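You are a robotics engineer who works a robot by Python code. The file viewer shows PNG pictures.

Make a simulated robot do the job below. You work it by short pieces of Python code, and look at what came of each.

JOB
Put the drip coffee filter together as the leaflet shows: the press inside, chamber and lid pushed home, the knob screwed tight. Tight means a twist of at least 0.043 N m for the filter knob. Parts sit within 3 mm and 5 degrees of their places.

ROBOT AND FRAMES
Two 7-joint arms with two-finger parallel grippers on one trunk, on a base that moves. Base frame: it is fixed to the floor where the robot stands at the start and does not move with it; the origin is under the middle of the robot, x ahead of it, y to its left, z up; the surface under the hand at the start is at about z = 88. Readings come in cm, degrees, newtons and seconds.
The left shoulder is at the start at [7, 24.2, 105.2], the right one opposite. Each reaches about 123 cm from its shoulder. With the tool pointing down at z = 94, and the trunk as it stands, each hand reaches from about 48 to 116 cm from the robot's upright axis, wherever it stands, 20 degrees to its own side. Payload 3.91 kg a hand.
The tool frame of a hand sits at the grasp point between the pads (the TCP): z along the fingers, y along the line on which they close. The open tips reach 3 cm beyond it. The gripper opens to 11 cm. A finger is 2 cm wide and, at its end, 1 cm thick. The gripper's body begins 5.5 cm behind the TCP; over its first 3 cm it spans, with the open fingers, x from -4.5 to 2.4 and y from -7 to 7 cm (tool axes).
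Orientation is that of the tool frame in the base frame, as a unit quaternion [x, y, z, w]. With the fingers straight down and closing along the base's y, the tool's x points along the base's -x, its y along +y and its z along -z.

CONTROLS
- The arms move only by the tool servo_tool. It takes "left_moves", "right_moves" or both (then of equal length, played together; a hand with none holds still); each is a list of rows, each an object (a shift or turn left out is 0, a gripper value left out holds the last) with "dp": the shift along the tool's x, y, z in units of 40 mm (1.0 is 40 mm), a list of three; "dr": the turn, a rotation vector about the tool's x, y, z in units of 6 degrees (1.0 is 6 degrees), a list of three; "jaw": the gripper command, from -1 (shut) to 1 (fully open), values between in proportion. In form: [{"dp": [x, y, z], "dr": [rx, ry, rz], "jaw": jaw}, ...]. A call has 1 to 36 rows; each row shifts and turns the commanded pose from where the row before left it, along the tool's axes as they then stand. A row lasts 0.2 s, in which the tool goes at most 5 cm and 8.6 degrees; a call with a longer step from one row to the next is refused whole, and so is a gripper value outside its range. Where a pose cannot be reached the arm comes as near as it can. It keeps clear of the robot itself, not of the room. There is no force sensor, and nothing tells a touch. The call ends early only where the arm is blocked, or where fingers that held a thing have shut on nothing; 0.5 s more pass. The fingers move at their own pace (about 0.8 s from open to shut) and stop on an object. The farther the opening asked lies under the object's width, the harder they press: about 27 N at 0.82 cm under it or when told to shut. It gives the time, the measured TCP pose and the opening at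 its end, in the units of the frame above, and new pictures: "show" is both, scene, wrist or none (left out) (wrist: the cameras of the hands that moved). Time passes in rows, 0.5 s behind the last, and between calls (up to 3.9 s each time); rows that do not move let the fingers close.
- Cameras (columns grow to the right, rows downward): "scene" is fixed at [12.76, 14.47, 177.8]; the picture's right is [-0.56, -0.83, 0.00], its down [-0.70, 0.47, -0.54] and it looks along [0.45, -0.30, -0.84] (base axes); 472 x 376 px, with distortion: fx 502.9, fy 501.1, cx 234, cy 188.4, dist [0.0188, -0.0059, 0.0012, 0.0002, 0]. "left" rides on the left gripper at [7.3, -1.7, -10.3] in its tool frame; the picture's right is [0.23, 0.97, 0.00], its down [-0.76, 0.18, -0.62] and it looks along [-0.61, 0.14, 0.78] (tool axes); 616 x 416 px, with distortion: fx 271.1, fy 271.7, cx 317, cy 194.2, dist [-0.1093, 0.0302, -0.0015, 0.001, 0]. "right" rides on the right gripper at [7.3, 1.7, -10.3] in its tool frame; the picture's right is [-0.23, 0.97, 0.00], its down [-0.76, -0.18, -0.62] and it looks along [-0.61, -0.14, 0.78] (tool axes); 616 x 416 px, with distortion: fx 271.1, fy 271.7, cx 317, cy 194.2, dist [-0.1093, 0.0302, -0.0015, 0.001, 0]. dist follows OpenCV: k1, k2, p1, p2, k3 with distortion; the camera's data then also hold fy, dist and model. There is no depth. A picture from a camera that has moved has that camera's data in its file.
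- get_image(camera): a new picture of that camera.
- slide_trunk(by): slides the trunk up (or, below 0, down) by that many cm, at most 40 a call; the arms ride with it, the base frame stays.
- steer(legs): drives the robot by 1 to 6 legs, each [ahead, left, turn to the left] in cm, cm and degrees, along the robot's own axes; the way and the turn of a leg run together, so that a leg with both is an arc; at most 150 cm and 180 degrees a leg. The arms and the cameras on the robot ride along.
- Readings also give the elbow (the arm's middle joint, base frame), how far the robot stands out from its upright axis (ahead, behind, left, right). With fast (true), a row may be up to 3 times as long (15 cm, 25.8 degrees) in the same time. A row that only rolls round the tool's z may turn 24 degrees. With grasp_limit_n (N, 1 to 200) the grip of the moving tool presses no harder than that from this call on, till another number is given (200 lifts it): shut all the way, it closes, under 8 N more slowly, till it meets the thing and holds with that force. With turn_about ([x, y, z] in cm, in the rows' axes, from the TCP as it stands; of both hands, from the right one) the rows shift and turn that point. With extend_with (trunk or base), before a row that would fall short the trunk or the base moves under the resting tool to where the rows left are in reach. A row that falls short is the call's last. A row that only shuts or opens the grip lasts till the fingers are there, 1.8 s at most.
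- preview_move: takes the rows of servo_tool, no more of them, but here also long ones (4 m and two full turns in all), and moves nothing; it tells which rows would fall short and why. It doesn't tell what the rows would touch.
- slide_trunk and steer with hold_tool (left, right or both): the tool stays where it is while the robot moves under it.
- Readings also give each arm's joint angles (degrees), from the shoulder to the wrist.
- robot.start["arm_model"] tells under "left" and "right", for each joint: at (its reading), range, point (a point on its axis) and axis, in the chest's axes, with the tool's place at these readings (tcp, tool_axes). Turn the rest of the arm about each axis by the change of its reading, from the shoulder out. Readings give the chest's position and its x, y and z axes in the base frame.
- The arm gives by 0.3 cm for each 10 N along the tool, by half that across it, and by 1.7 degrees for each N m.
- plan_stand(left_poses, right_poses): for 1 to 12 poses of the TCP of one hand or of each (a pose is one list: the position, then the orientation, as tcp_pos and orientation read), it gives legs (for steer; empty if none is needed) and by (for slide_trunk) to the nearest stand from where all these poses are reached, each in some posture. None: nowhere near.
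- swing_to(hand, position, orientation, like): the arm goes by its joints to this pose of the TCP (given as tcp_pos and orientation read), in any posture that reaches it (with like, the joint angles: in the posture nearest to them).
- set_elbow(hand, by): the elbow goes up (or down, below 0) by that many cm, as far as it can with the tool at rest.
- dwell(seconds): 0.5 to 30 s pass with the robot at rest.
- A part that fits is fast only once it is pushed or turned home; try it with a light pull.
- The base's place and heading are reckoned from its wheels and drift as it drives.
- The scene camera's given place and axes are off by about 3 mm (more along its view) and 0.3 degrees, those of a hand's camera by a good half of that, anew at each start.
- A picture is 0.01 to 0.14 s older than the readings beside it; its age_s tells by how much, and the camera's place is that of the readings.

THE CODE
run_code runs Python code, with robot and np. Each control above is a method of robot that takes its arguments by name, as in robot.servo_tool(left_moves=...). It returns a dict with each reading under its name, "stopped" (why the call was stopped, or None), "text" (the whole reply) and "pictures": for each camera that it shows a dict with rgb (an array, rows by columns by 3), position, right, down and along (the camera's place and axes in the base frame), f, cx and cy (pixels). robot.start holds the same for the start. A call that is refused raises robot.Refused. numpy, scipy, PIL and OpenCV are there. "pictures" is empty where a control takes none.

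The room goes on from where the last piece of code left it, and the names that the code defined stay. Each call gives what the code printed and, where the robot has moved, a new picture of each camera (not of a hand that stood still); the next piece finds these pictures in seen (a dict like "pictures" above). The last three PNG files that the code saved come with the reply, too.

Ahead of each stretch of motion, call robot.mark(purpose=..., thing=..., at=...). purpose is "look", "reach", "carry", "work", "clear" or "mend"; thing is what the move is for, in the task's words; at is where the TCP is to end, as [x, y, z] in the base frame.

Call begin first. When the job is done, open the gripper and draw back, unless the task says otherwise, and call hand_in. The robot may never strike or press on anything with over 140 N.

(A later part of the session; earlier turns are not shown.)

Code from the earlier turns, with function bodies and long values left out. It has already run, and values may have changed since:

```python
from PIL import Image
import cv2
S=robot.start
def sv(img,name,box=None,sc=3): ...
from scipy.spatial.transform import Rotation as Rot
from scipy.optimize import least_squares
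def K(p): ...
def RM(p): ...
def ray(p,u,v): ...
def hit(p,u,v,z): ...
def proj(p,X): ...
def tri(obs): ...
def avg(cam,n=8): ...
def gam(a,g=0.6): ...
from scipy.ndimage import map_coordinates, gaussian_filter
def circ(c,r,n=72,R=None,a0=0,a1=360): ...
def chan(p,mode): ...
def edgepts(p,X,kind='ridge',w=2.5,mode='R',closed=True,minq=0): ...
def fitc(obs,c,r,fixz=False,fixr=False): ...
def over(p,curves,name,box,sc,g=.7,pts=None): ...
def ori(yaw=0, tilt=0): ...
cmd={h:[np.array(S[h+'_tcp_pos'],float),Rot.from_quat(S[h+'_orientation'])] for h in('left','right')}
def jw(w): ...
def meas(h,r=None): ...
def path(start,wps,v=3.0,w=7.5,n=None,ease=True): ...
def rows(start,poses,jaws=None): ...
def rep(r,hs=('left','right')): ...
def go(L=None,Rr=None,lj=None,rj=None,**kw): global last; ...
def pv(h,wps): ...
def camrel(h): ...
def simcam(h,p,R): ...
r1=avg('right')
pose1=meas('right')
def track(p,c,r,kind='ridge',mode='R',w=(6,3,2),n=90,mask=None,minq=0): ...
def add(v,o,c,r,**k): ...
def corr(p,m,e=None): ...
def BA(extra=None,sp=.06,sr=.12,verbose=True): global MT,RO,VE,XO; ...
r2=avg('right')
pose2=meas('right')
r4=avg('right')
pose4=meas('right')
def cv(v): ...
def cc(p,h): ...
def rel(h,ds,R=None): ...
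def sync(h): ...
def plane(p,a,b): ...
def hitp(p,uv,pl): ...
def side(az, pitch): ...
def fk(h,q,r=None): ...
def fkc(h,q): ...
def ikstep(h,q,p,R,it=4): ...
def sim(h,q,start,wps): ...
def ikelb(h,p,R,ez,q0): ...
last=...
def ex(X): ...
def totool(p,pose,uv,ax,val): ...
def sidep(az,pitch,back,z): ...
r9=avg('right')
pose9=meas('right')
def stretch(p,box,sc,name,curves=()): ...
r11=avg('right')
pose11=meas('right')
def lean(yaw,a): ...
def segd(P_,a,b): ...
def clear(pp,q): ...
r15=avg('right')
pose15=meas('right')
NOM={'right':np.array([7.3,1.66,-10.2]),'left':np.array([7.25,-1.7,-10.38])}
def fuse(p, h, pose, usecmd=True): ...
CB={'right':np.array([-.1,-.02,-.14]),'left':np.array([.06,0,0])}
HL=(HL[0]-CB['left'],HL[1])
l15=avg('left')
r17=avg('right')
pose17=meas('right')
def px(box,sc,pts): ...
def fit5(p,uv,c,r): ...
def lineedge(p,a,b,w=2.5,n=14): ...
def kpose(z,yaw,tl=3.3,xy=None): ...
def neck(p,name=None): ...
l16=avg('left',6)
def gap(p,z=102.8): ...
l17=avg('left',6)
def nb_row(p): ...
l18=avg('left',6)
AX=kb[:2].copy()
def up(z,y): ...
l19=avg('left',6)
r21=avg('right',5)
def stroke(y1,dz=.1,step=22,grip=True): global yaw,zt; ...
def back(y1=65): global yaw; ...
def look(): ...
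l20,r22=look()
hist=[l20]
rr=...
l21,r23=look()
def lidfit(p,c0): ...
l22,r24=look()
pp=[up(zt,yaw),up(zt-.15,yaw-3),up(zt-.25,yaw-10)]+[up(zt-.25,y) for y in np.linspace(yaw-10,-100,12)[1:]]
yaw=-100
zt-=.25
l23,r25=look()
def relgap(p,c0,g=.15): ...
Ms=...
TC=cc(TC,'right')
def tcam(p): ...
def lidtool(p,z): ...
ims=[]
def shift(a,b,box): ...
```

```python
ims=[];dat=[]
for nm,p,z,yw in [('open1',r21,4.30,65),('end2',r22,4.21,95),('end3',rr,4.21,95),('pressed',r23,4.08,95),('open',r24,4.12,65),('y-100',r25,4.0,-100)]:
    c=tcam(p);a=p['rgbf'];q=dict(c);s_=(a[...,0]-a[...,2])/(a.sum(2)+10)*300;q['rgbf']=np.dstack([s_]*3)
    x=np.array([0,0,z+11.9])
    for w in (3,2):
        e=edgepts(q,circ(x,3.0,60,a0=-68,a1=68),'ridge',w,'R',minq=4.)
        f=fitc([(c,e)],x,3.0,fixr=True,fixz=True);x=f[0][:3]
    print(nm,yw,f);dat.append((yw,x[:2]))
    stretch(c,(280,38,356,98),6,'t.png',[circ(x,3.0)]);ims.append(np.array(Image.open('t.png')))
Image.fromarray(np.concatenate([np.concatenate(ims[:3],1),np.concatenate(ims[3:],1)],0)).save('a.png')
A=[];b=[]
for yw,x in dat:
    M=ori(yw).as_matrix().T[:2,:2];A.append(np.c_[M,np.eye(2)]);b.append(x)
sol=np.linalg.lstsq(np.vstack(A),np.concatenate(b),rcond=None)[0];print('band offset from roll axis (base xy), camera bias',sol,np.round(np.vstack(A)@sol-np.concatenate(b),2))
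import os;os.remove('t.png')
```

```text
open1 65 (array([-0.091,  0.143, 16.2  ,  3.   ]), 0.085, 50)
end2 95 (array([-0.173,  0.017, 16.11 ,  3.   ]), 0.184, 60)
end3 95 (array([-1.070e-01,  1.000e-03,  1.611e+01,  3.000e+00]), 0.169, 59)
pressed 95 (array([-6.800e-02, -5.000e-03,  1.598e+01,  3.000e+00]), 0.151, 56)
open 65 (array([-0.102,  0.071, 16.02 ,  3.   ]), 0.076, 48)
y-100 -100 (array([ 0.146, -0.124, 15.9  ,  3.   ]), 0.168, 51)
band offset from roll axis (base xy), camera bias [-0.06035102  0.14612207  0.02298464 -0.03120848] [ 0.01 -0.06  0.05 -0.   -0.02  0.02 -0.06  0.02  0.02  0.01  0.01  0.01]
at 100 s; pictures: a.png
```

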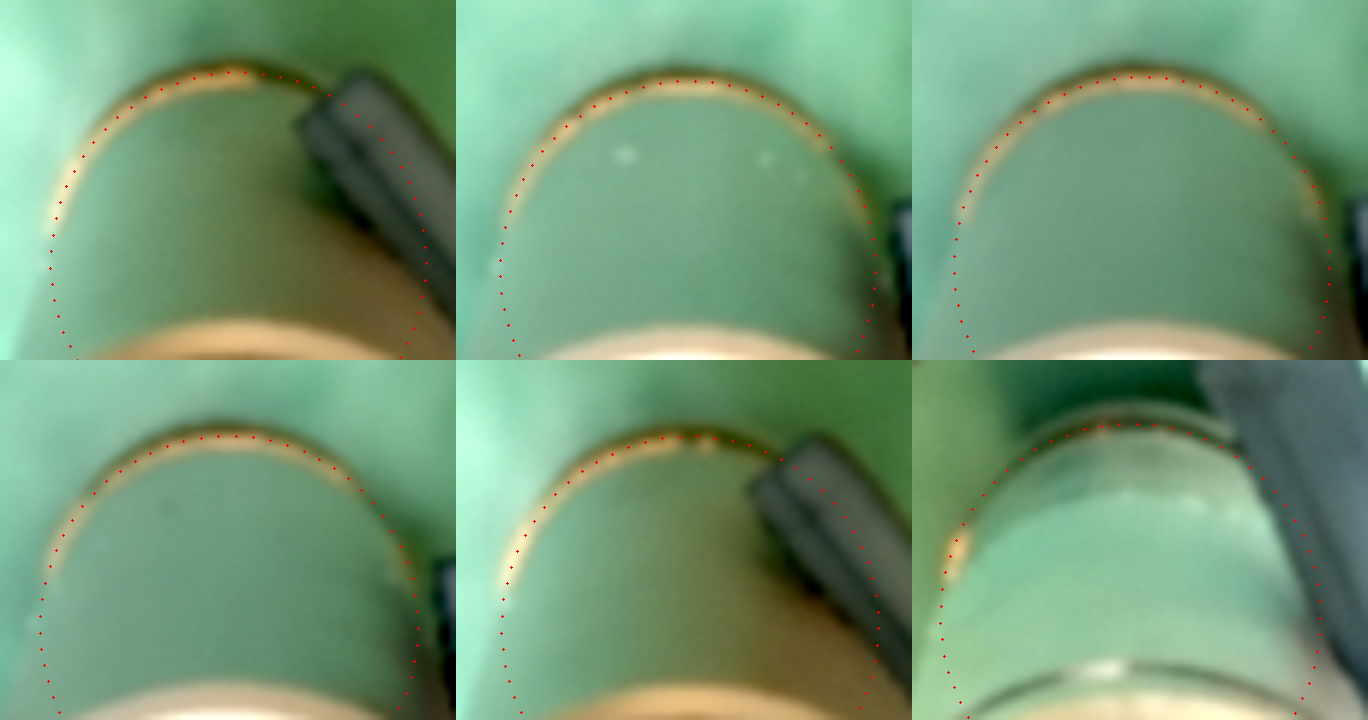

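```python
TL=Rot.from_rotvec([.135/11.9,.05/11.9,0]);print(TL.apply([0,0,1]))
def up(z,y): return (np.array([*AX,104.0])+TL.apply([0,0,z-104.0]),TL*ori(y))
robot.mark(purpose='mend',thing='lid',at=[51.1,-8.9,106.05])
r=go(Rr=[up(zt-d,yaw) for d in (0,.25,.5,.7)],rj=0,grasp_limit_n=22)
l24=avg('left',6);relgap(l24,[51.03,-9.04,102.36],.12);print(nb_row(l24))
if nb_row(l24)[1]>121:
    robot.mark(purpose='work',thing='knob',at=[51.1,-8.9,106.0])
    r=go(Rr=[up(zt-.55,yaw-6)]+[up(zt-.55,y) for y in np.linspace(yaw-6,-265,12)[1:]],rj=0);yaw=-265
l25,r26=look();stretch(neck(l25),(255,0,435,165),6,'a.png');relgap(l25,[51.03,-9.04,102.36],.08)
```

```text
[ 0.00420158 -0.01134426  0.99992682]
t 101.5 stopped None chest [0.76, 0.03, 105.22]
right [ 51.1   -8.93 105.96] err [-0.03 -0.03  0.49] rot err [-0.15 -0.12  0.18] w 2.66 q [-38.5, 141.7, 61.1, 131.0, -55.2, 71.4, -3.5] elb [36.16, -55.14, 139.05]
[ 51.037  -9.04  102.364] [0.25 0.19] 101 0.11607035373953914
   gap 0.1165 dx 0.004 40 0.12
(np.float64(82.21), np.float64(121.9))
t 104.2 stopped None chest [0.79, 0.04, 105.12]
right [ 51.19  -8.91 105.9 ] err [ 0.06 -0.01  0.28] rot err [-0.08 -0.3   0.35] w 2.65 q [-33.9, 143.8, 56.0, 131.1, -52.7, 67.6, 158.6] elb [34.1, -53.71, 141.77]
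(np.float64(83.66), np.float64(122.2))
[ 51.037  -9.028 102.361] [0.27 0.2 ] 99 0.10823064041476678
   gap 0.0761 dx 0.001 40 0.123
at 104 s; pictures: scene, right, b.png, a.png
```

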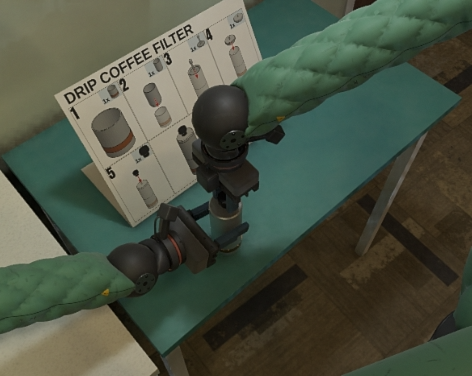

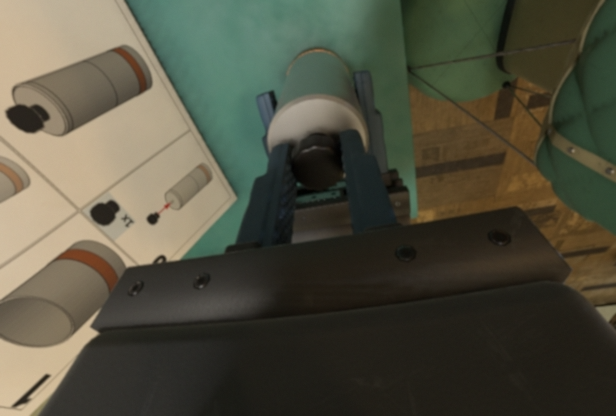

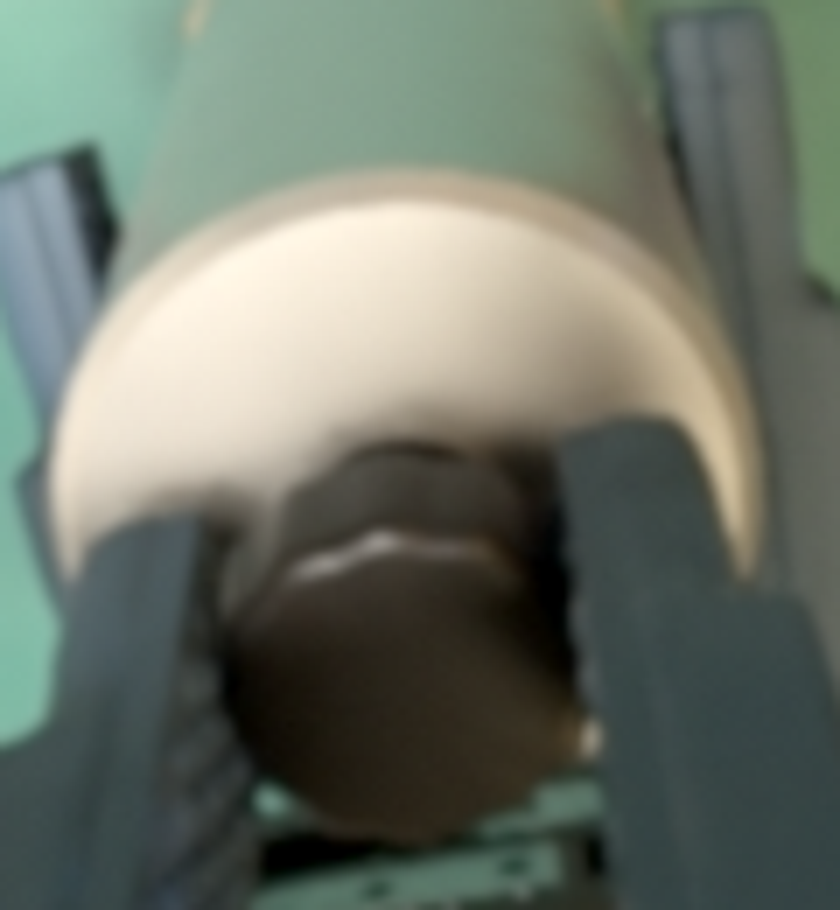

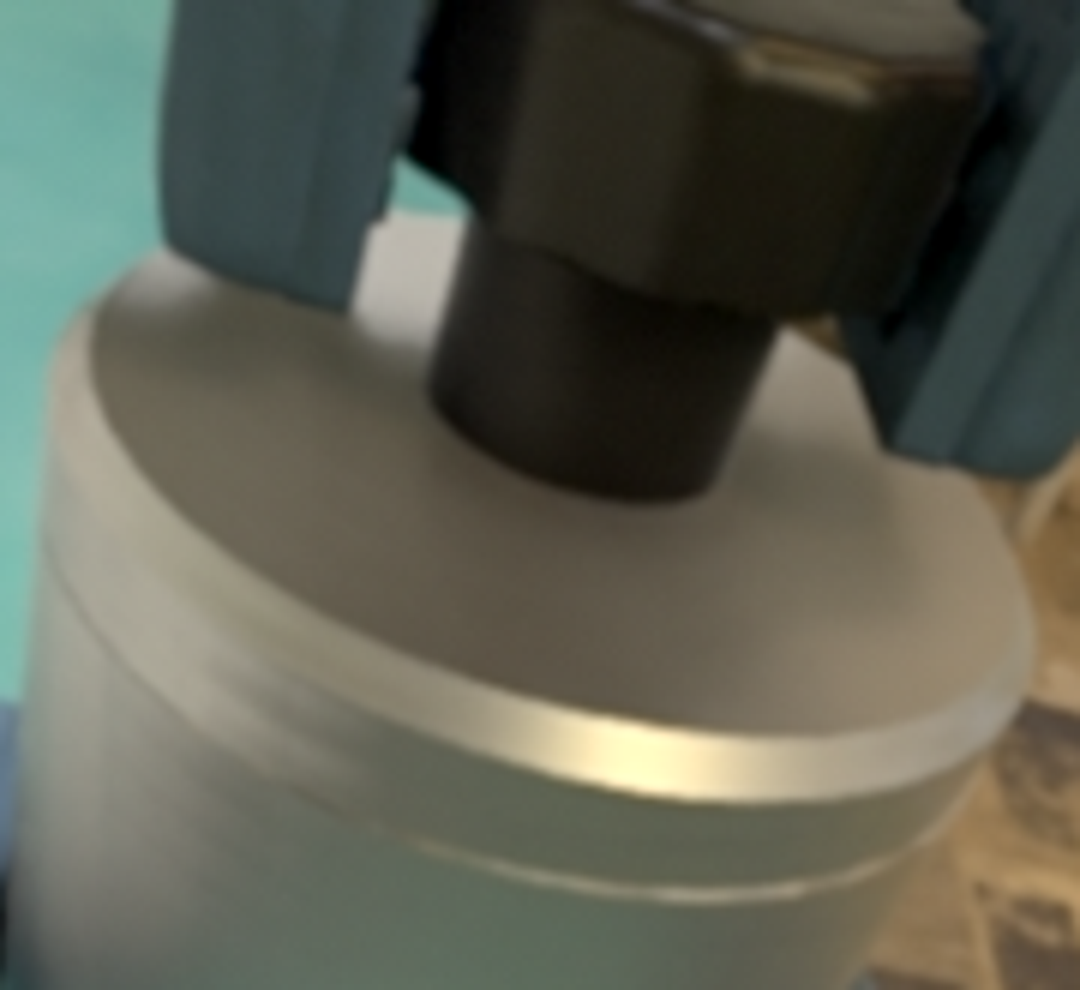

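```python
zt=106.22
pp=[up(105.9,yaw),up(105.9,yaw),up(zt,yaw+7)]+[up(zt,y) for y in np.linspace(yaw+7,68,16)[1:]]
r=go(Rr=pp,rj=[0]+[3.7]*(len(pp)-1));yaw=68
l26,r27=look();print(lidtool(r27,3.95)[:2])
pp=[up(zt,yaw),up(zt-.3,yaw-2),up(zt-.5,yaw-9)]+[up(zt-.5,y) for y in np.linspace(yaw-9,-157,15)[1:]]
r=go(Rr=pp,rj=0,grasp_limit_n=18);yaw=-157
l27,r28=look();stretch(neck(l27),(255,0,435,165),6,'a.png');relgap(l27,[51.03,-9.04,102.36],.02)
```

```text
t 108.6 stopped None chest [0.84, -0.01, 105.12]
right [ 50.99  -8.98 106.18] err [-0.14 -0.07 -0.04] rot err [-0.08  0.14  0.08] w 3.73 q [-58.9, 136.7, 83.8, 130.9, -63.0, 86.7, -162.4] elb [43.25, -58.63, 126.7]
(np.float64(83.68), np.float64(122.22))
(array([ 0.09 , -0.02 ,  3.743]), array([ 0.033, -0.05 ,  3.95 ]))
t 113.1 stopped None chest [0.8, -0.04, 105.11]
right [ 51.09  -8.93 106.16] err [-0.04 -0.03  0.44] rot err [-0.18 -0.26  0.07] w 2.64 q [-38.0, 141.8, 60.7, 130.9, -54.9, 71.1, 53.1] elb [35.85, -55.23, 139.05]
(np.float64(85.67), np.float64(122.55))
[ 51.064  -8.956 102.385] [0.17 0.  ] 92 0.16945776693567302
   gap 0.0109 dx -0.004 38 0.121
at 113 s; pictures: scene, right, b.png, a.png
```

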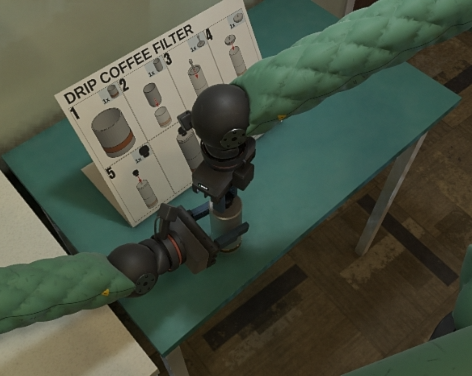

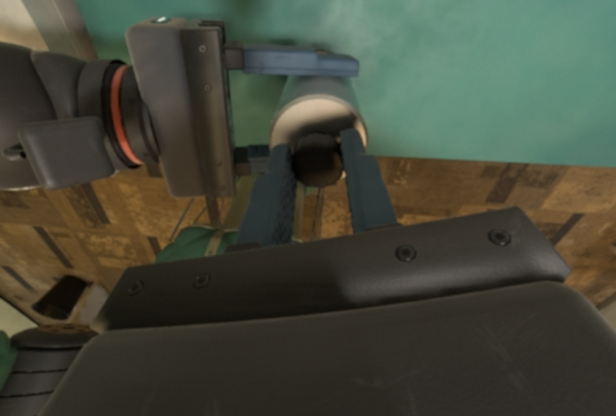

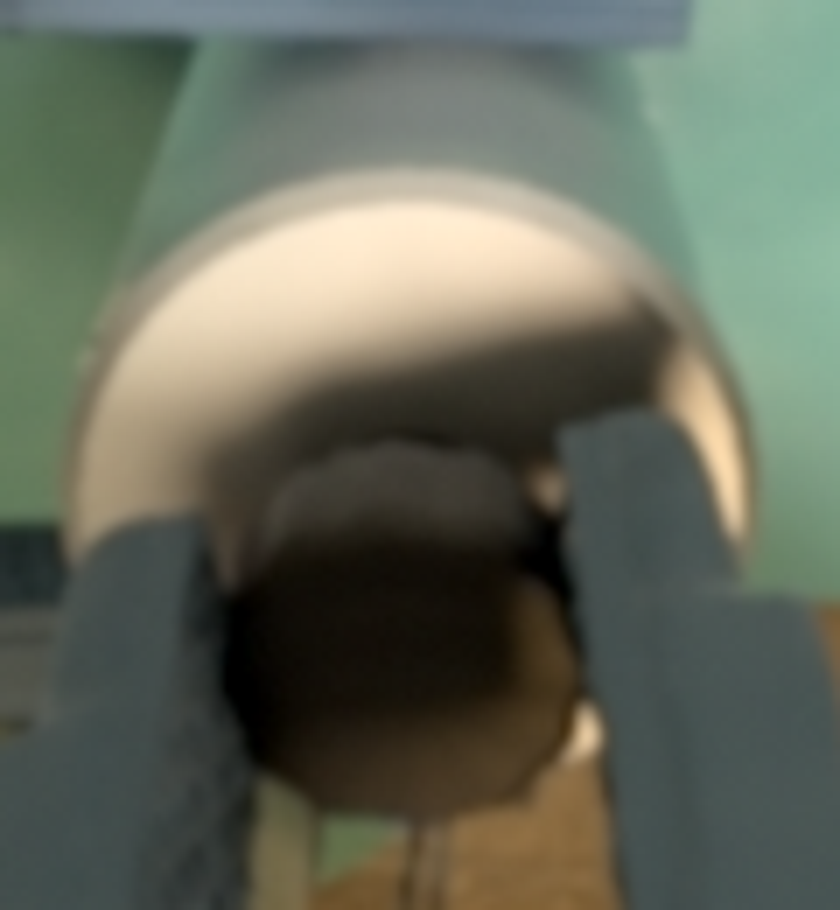

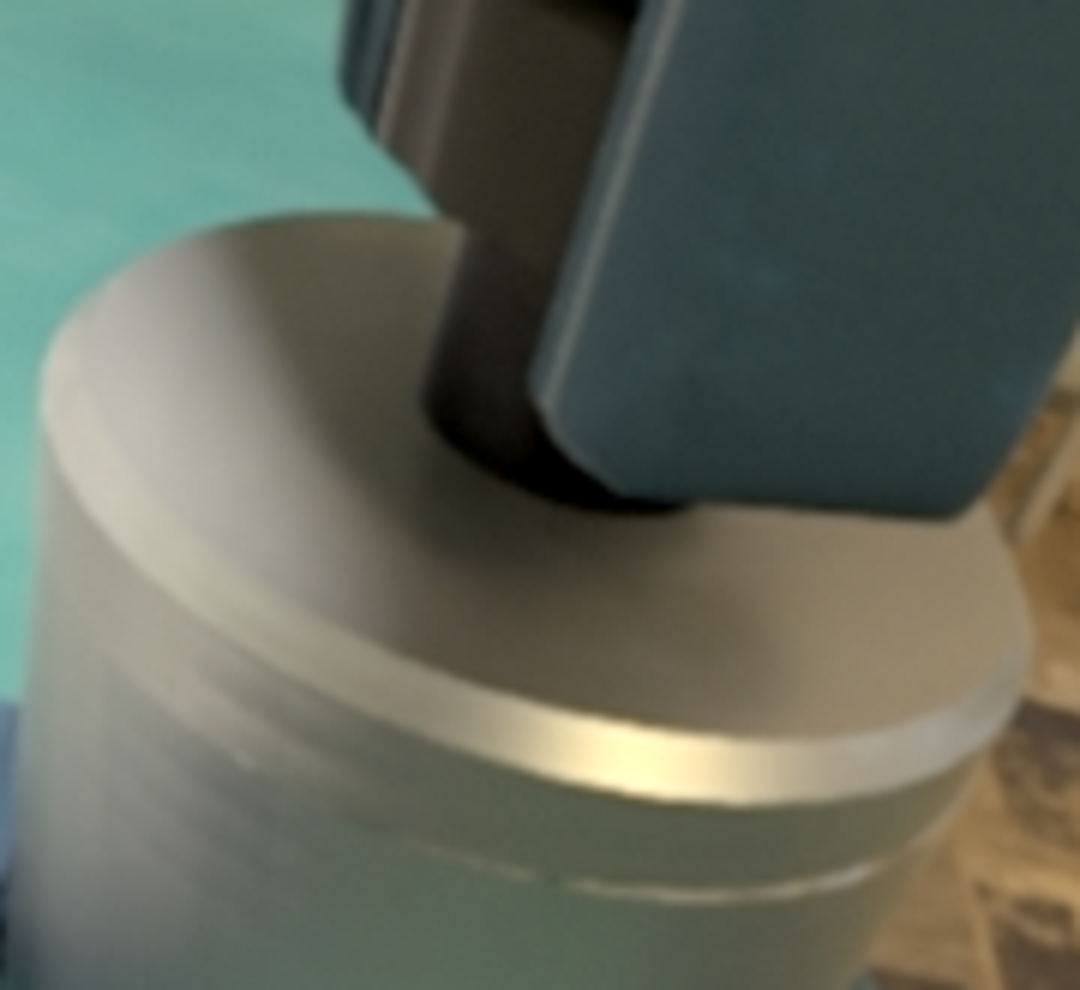

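```python
pp=[up(105.85,yaw-4)]+[up(105.85,y) for y in np.linspace(yaw-4,-232,10)[1:]]
r=go(Rr=pp,rj=0,grasp_limit_n=9);yaw=-232
l28,r29=look();stretch(neck(l28),(255,0,435,165),6,'a.png');relgap(l28,[51.03,-9.04,102.36],.01)
def cmpk(ps,name):
    o=[]
    for p in ps:
        a=p['rgbf'][122:196,284:352];o.append(gam(a*255/np.percentile(a,92),.6))
    sv(np.concatenate(o,1),name,None,7)
cmpk([r27,r28,r29],'b.png')
```

```text
t 115.6 stopped None chest [0.84, -0.02, 105.13]
right [ 51.05  -8.95 106.07] err [-0.08 -0.05  0.22] rot err [ 0.02 -0.18  0.05] w 2.68 q [-38.5, 141.6, 61.1, 131.1, -55.3, 71.3, 128.6] elb [36.01, -55.46, 138.71]
(np.float64(85.13), np.float64(122.0))
[ 51.084  -9.013 102.368] [0.05 0.13] 102 0.1377841596236179
   gap 0.0081 dx 0.004 39 0.122
at 116 s; pictures: scene, right, a.png, b.png
```

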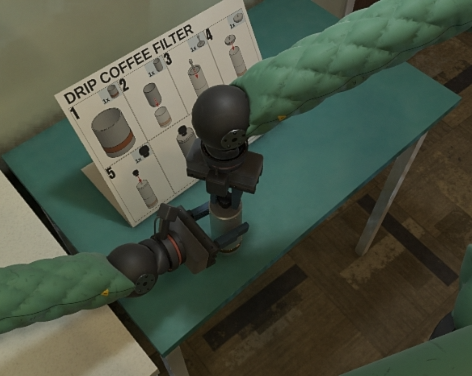

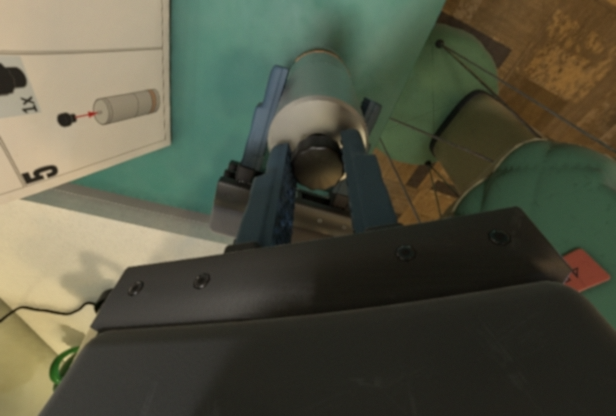

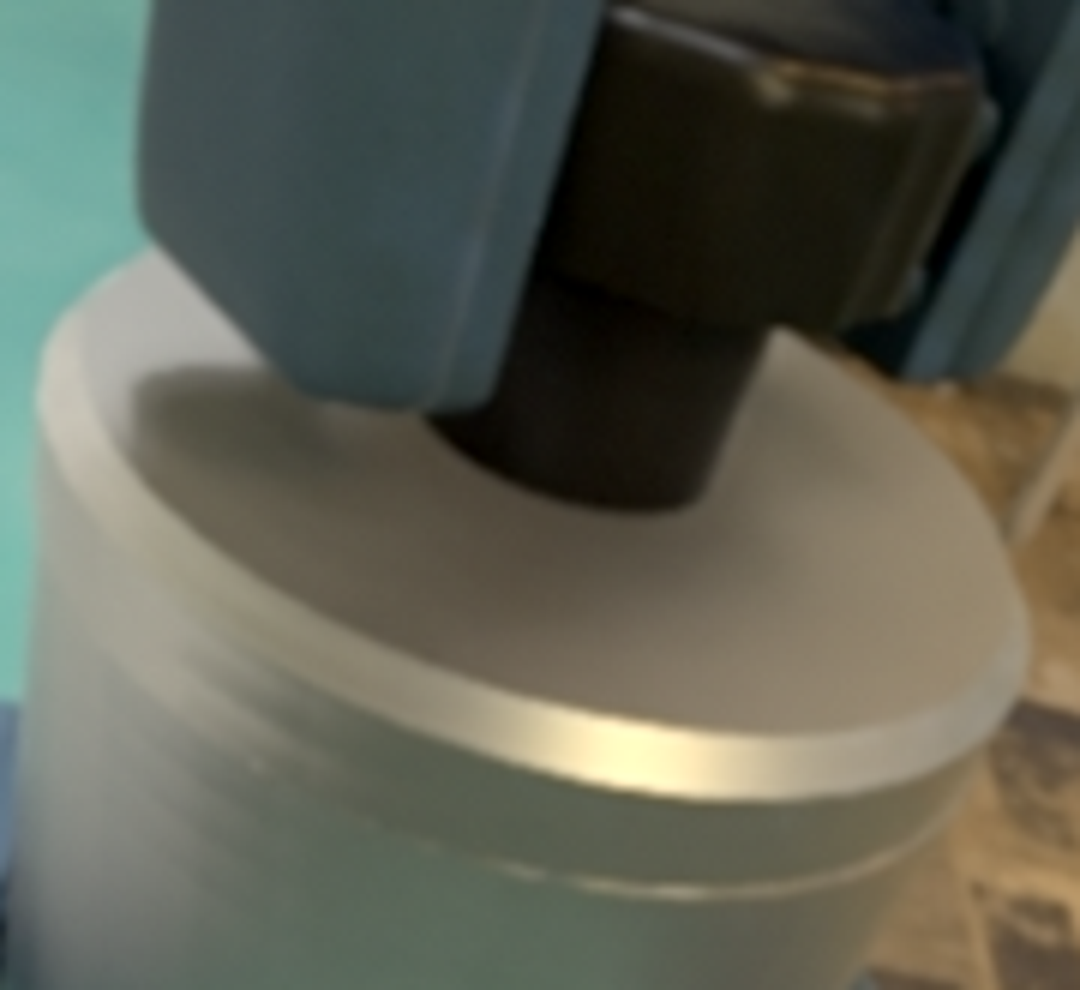

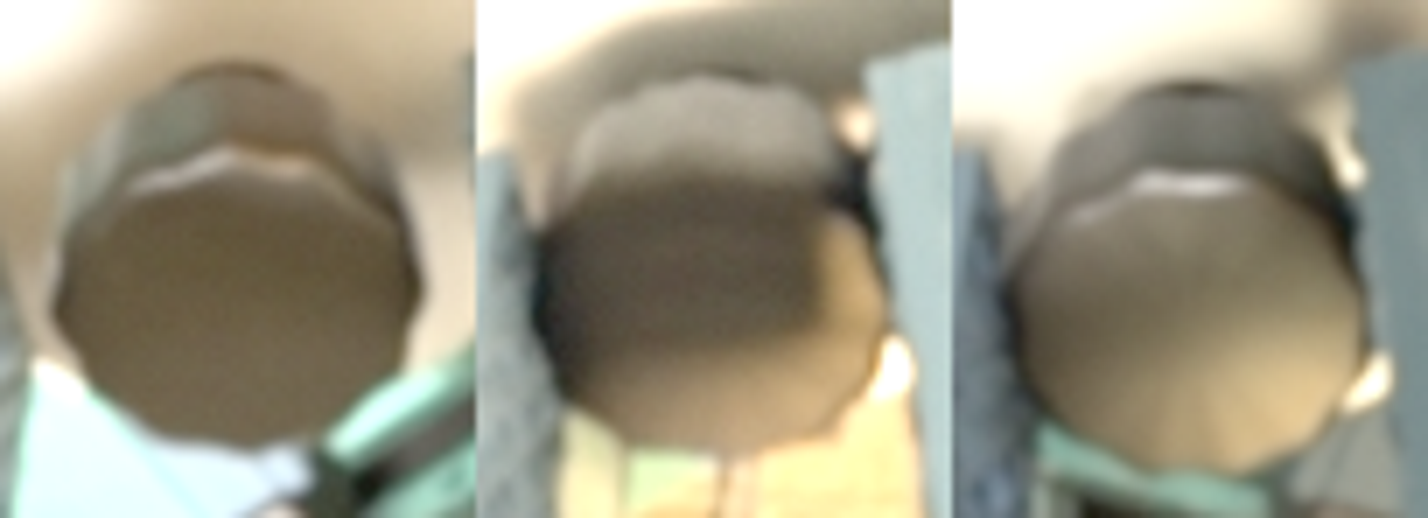

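```python
r=go(Rr=[up(105.85,y) for y in (yaw-3,yaw-7,yaw-11,yaw-15)],rj=0,grasp_limit_n=12);yaw-=15
l29,r30=look();relgap(l29,[51.03,-9.04,102.36],.01)
im=np.concatenate([gam(p['rgbf'][0:160,310:435]*2.2,.6) for p in (l28,l29)],1);sv(im,'a.png',None,6)
cmpk([r28,r29,r30],'b.png')
```

```text
t 116.8 stopped None chest [0.84, -0.05, 105.13]
right [ 51.03  -8.96 106.04] err [-0.1  -0.06  0.19] rot err [0.11 0.08 0.1 ] w 2.64 q [-36.3, 142.5, 58.6, 131.0, -53.9, 69.5, 142.1] elb [35.09, -54.64, 140.06]
(np.float64(85.47), np.float64(122.12))
[ 51.053  -9.015 102.366] [0.1  0.09] 105 0.1219386438977011
   gap 0.0071 dx -0.003 40 0.094
at 117 s; pictures: scene, right, a.png, b.png
```

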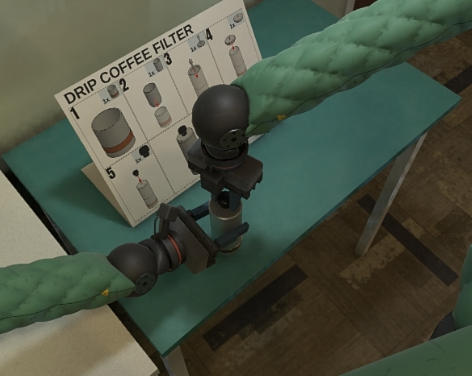

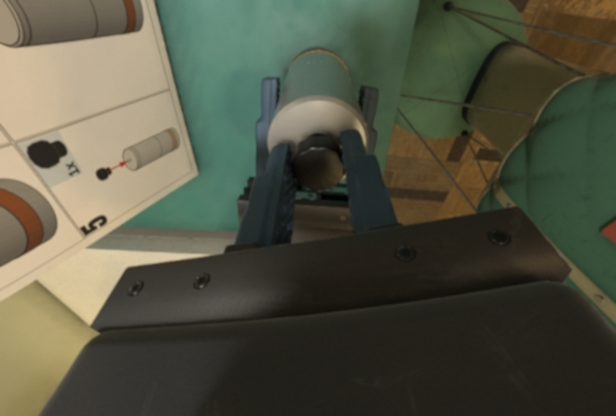

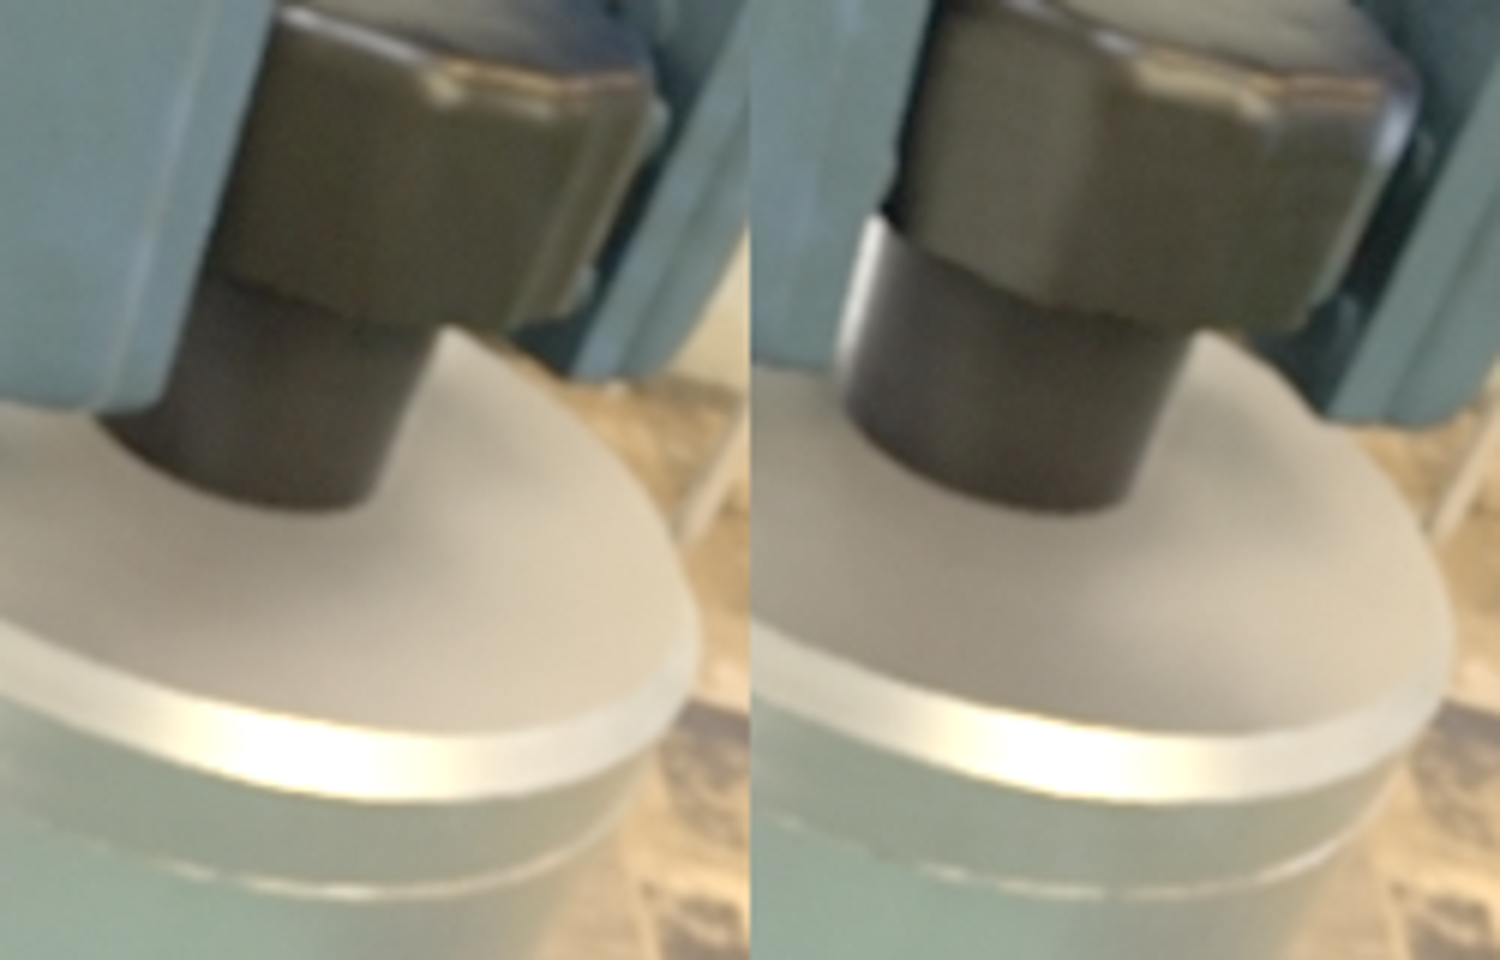

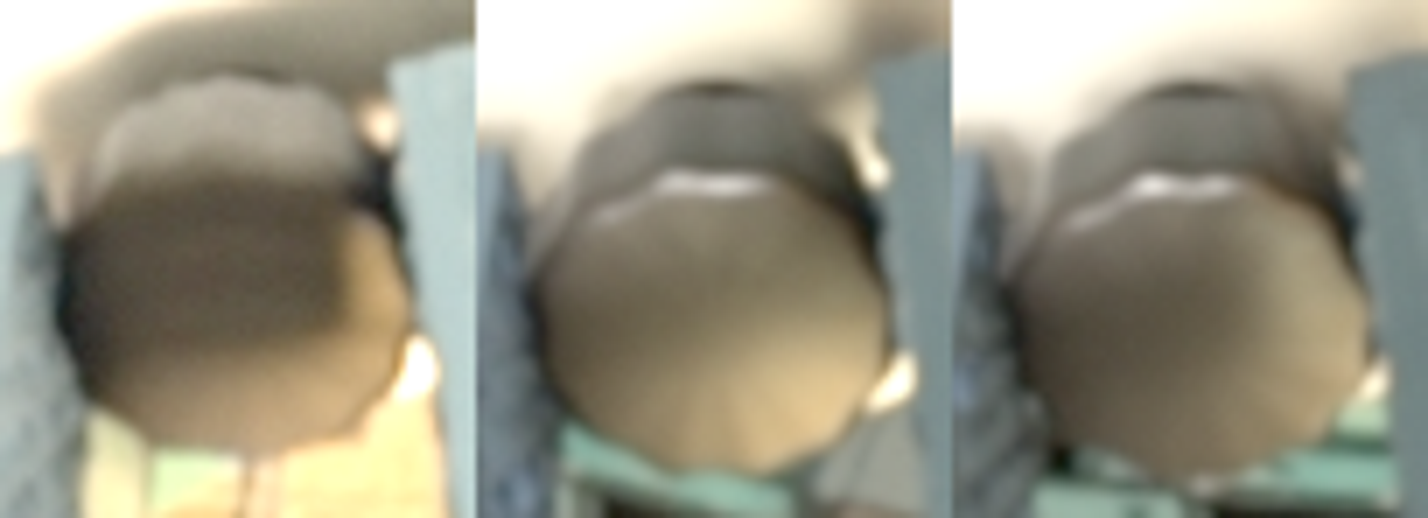

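```python
l29b=avg('left',24)
def unwrap(p,c0,zs,r=2.95,a=np.arange(15,160,.5)):
    c=neck(p);A,Z=np.meshgrid(np.radians(a),zs);X=np.c_[c0[0]+r*np.cos(A).ravel(),c0[1]+r*np.sin(A).ravel(),c0[2]+Z.ravel()]
    uv=proj(c,X);I=map_coordinates(chan(p,'m'),[uv[:,1],uv[:,0]],order=1).reshape(A.shape);return I
sets=[('l15',l15,[51.018,-8.962,102.351]),('l19',l19,[51.044,-9.024,102.363]),('l20',l20,[51.039,-9.038,102.357]),('l22',l22,[51.026,-9.034,102.362]),('l25',l25,[51.037,-9.028,102.361]),('l27',l27,[51.06,-9.0,102.37]),('l28',l28,[51.084,-9.013,102.368]),('l29',l29b,[51.053,-9.015,102.366])]
o=[]
for nm,p,c0 in sets:
    I=unwrap(p,c0,np.arange(-.1,-1.7,-.025));H=gaussian_filter(I,.8)-gaussian_filter(I,4);o.append(np.clip(128+H*25,0,255));o.append(np.zeros((2,I.shape[1])))
im=np.concatenate([np.concatenate(o[:8],0),np.concatenate(o[8:],0)],1).astype(np.uint8);sv(im,'a.png',None,2.7)
o=[]
for p in (l25,l27,l28,l29b):
    I=chan(p,'m')[20:200,250:435];o.append(np.clip(128+(gaussian_filter(I,.7)-gaussian_filter(I,3))*25,0,255))
sv(np.concatenate([np.concatenate(o[:2],1),np.concatenate(o[2:],1)],0).astype(np.uint8),'b.png',None,3.6)
```

```text
at 117 s; pictures: a.png, b.png
```

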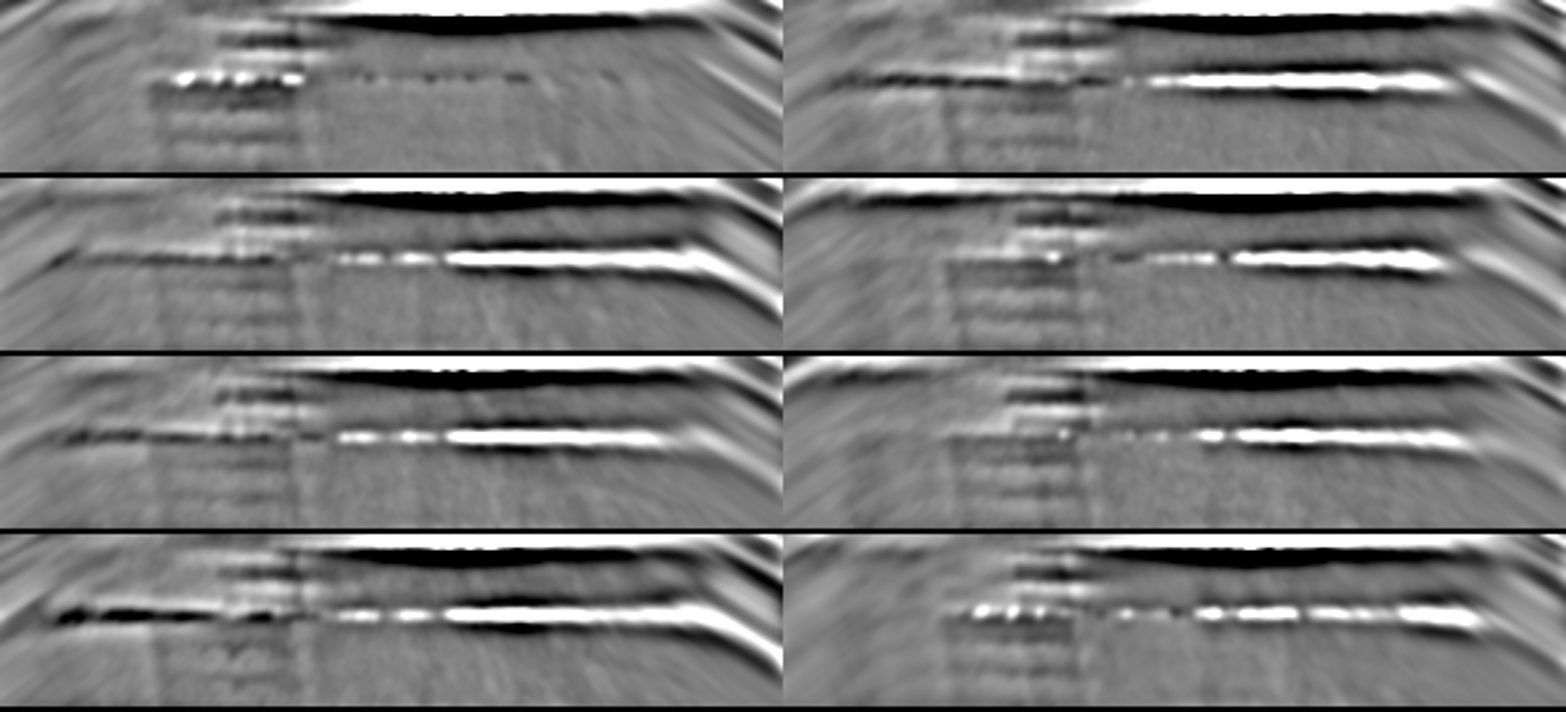

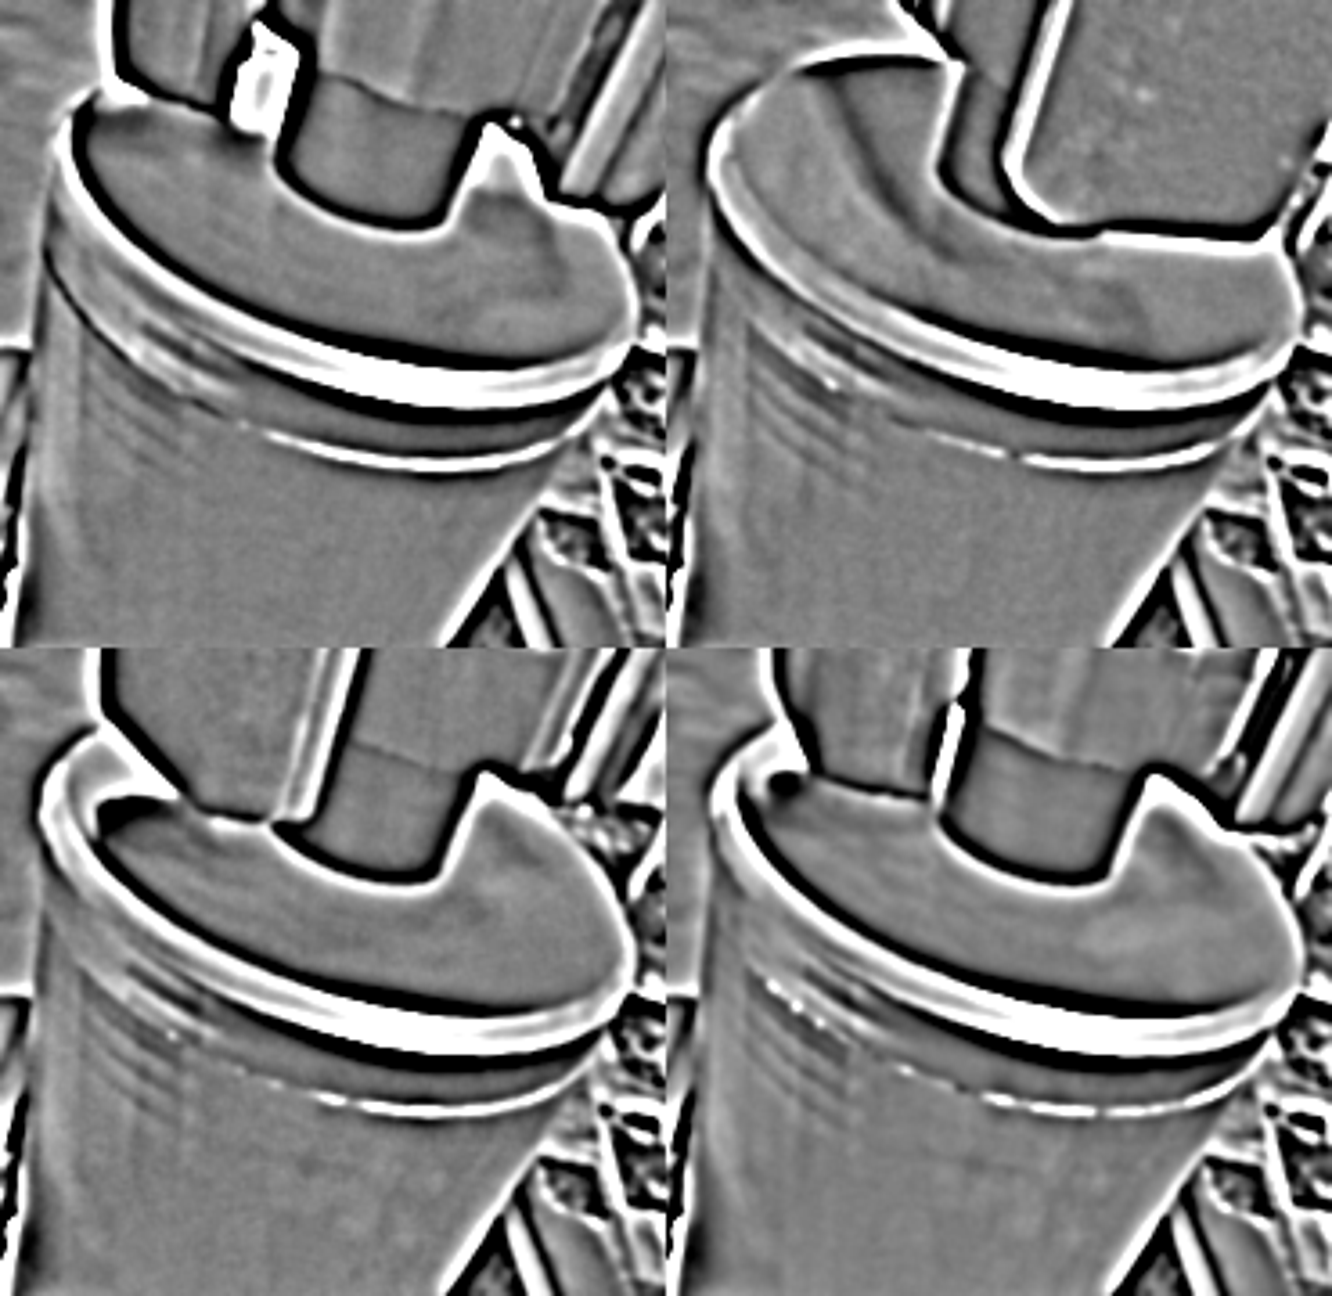

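```python
print([round(p['position'][2]-10.2,2) for p in (r26,r27,r28,r29,r30)])
r=go(Rr=[up(105.97,yaw),up(105.97,yaw)],rj=0,grasp_limit_n=8)
l30=avg('left',8);r31=avg('right',6)
r=go(Rr=[up(105.97,y) for y in (yaw-3,yaw-7,yaw-11,yaw-15)]);yaw-=15
l31,r32=look();relgap(l31,[51.03,-9.04,102.36],.01)
im=np.concatenate([gam(p['rgbf'][0:160,310:435]*2.2,.6) for p in (l30,l31)],1);sv(im,'a.png',None,6)
cmpk([r30,r31,r32],'b.png')
```

```text
[np.float64(105.93), np.float64(106.29), np.float64(106.08), np.float64(105.82), np.float64(105.85)]
t 117.5 stopped None chest [0.85, -0.08, 105.13]
right [ 51.05  -8.95 106.04] err [-0.08 -0.05  0.07] rot err [ 0.11  0.08 -0.16] w 2.69 q [-36.3, 142.6, 58.5, 131.0, -53.8, 69.5, 142.2] elb [35.26, -54.53, 140.36]
t 118.7 stopped None chest [0.7, 0.05, 105.21]
right [ 50.85  -9.02 106.04] err [-0.28 -0.12  0.07] rot err [-0.08 -0.28  0.19] w 2.69 q [-33.6, 143.9, 55.7, 131.2, -52.5, 67.4, 155.6] elb [34.2, -53.71, 141.95]
(np.float64(82.15), np.float64(118.45))
[ 51.043  -9.026 102.482] [0.16 0.11] 99 0.12769128462484122
   gap 0.0063 dx 0.001 40 0.12
at 119 s; pictures: scene, right, a.png, b.png
```

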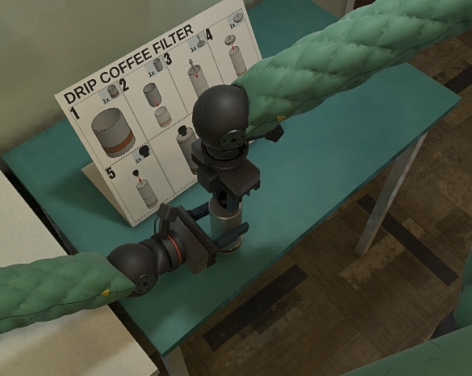

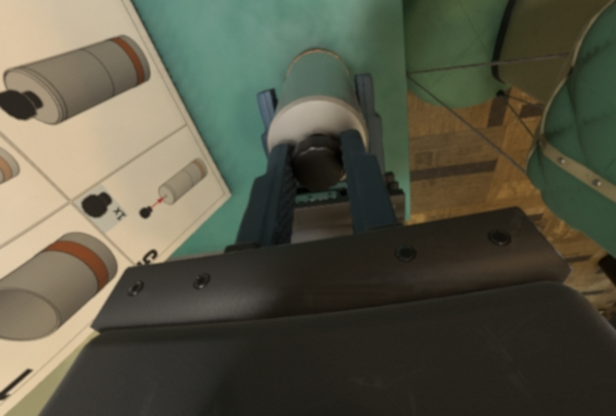

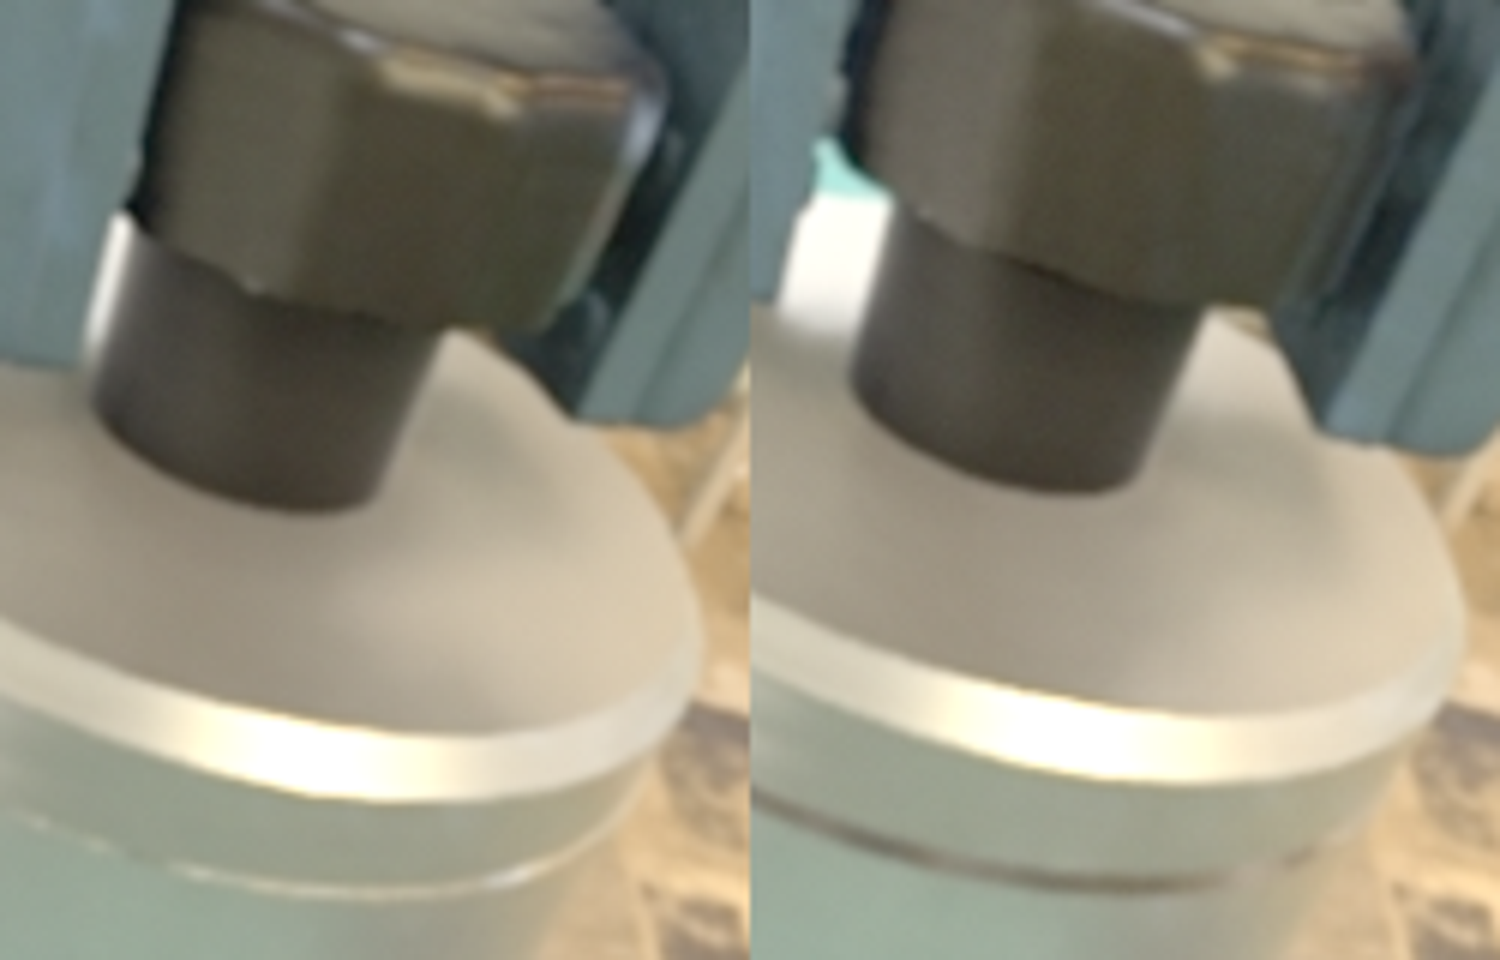

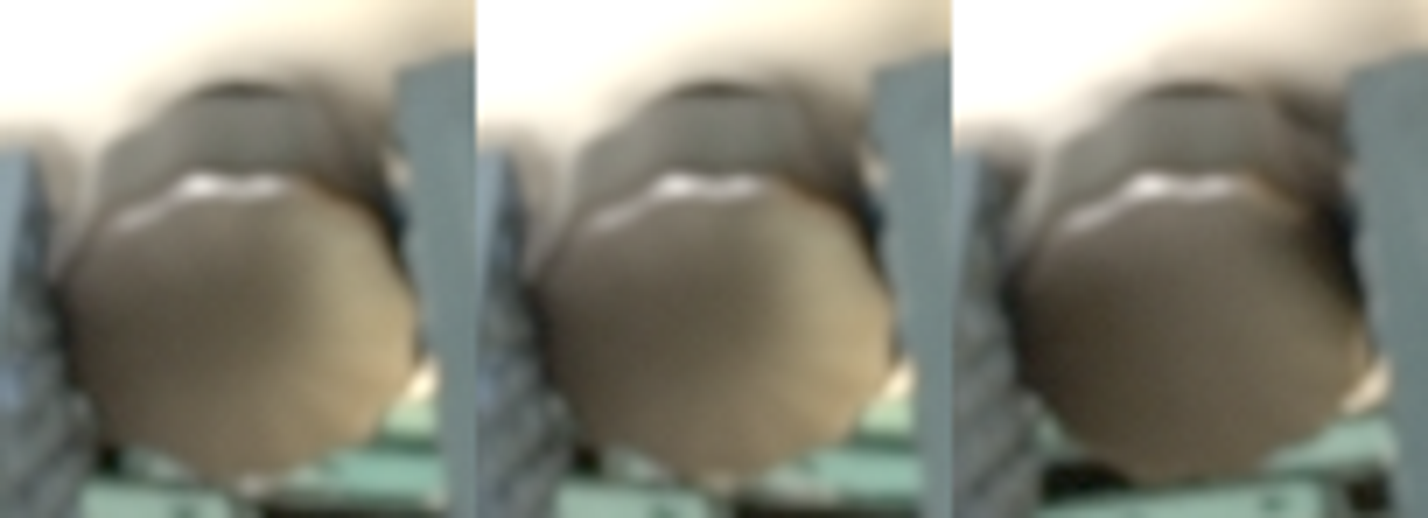

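```python
robot.mark(purpose='mend',thing='lid',at=[51.1,-8.9,105.9])
r=go(Rr=[up(z,yaw) for z in (105.97,105.7,105.45,105.3)],rj=0,grasp_limit_n=22)
l32=avg('left',6);relgap(l32,[51.03,-9.04,102.36],.01);print(nb_row(l32))
print(cmd['left'][0],HL[0])
H2=sidep(-85,10,1.7,101.9);H2=(H2[0]-CB['left'],H2[1])
sim('left',last['left_joint angles'],cmd['left'],[H2])
RP=[up(105.8,yaw),up(106.75,yaw+7),up(106.75,-200),up(106.45,-200),up(106.45,-230),up(106.45,-262),up(106.0,-262)]
LPp=[tuple(cmd['left'])]*2+[H2]*5
q=robot.preview_move(left_moves=rows(cmd['left'],LPp,[5.8,7,7,5.8,5.8,5.8,5.8]),right_moves=rows(cmd['right'],RP,[2.7,3.7,3.7,2.7,2.7,2.7,2.7]));print(q['text'])
```

```text
t 119.6 stopped None chest [0.72, 0.05, 105.27]
right [ 51.02  -9.02 106.02] err [-0.11 -0.12  0.72] rot err [ 0.01 -0.36  0.02] w 2.65 q [-33.9, 143.9, 55.9, 131.2, -52.9, 67.4, 156.0] elb [34.2, -53.67, 141.87]
[ 51.026  -9.032 102.363] [0.25 0.18] 100 0.10974027089836538
   gap 0.0032 dx 0.002 40 0.102
(np.float64(85.65), np.float64(122.13))
[50.95027541 -8.12304424 97.6       ] [50.95027541 -8.12304424 97.6       ]
[ 50.9  -7.2 101.9] [ 124.   39. -125.  139.  -66.  -17.  -14.] elb [ 44.6  56.4 127.7] wr [ 48.5  11.7 105.6] 0.0
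every row is in reach
at 120 s; pictures: scene
```

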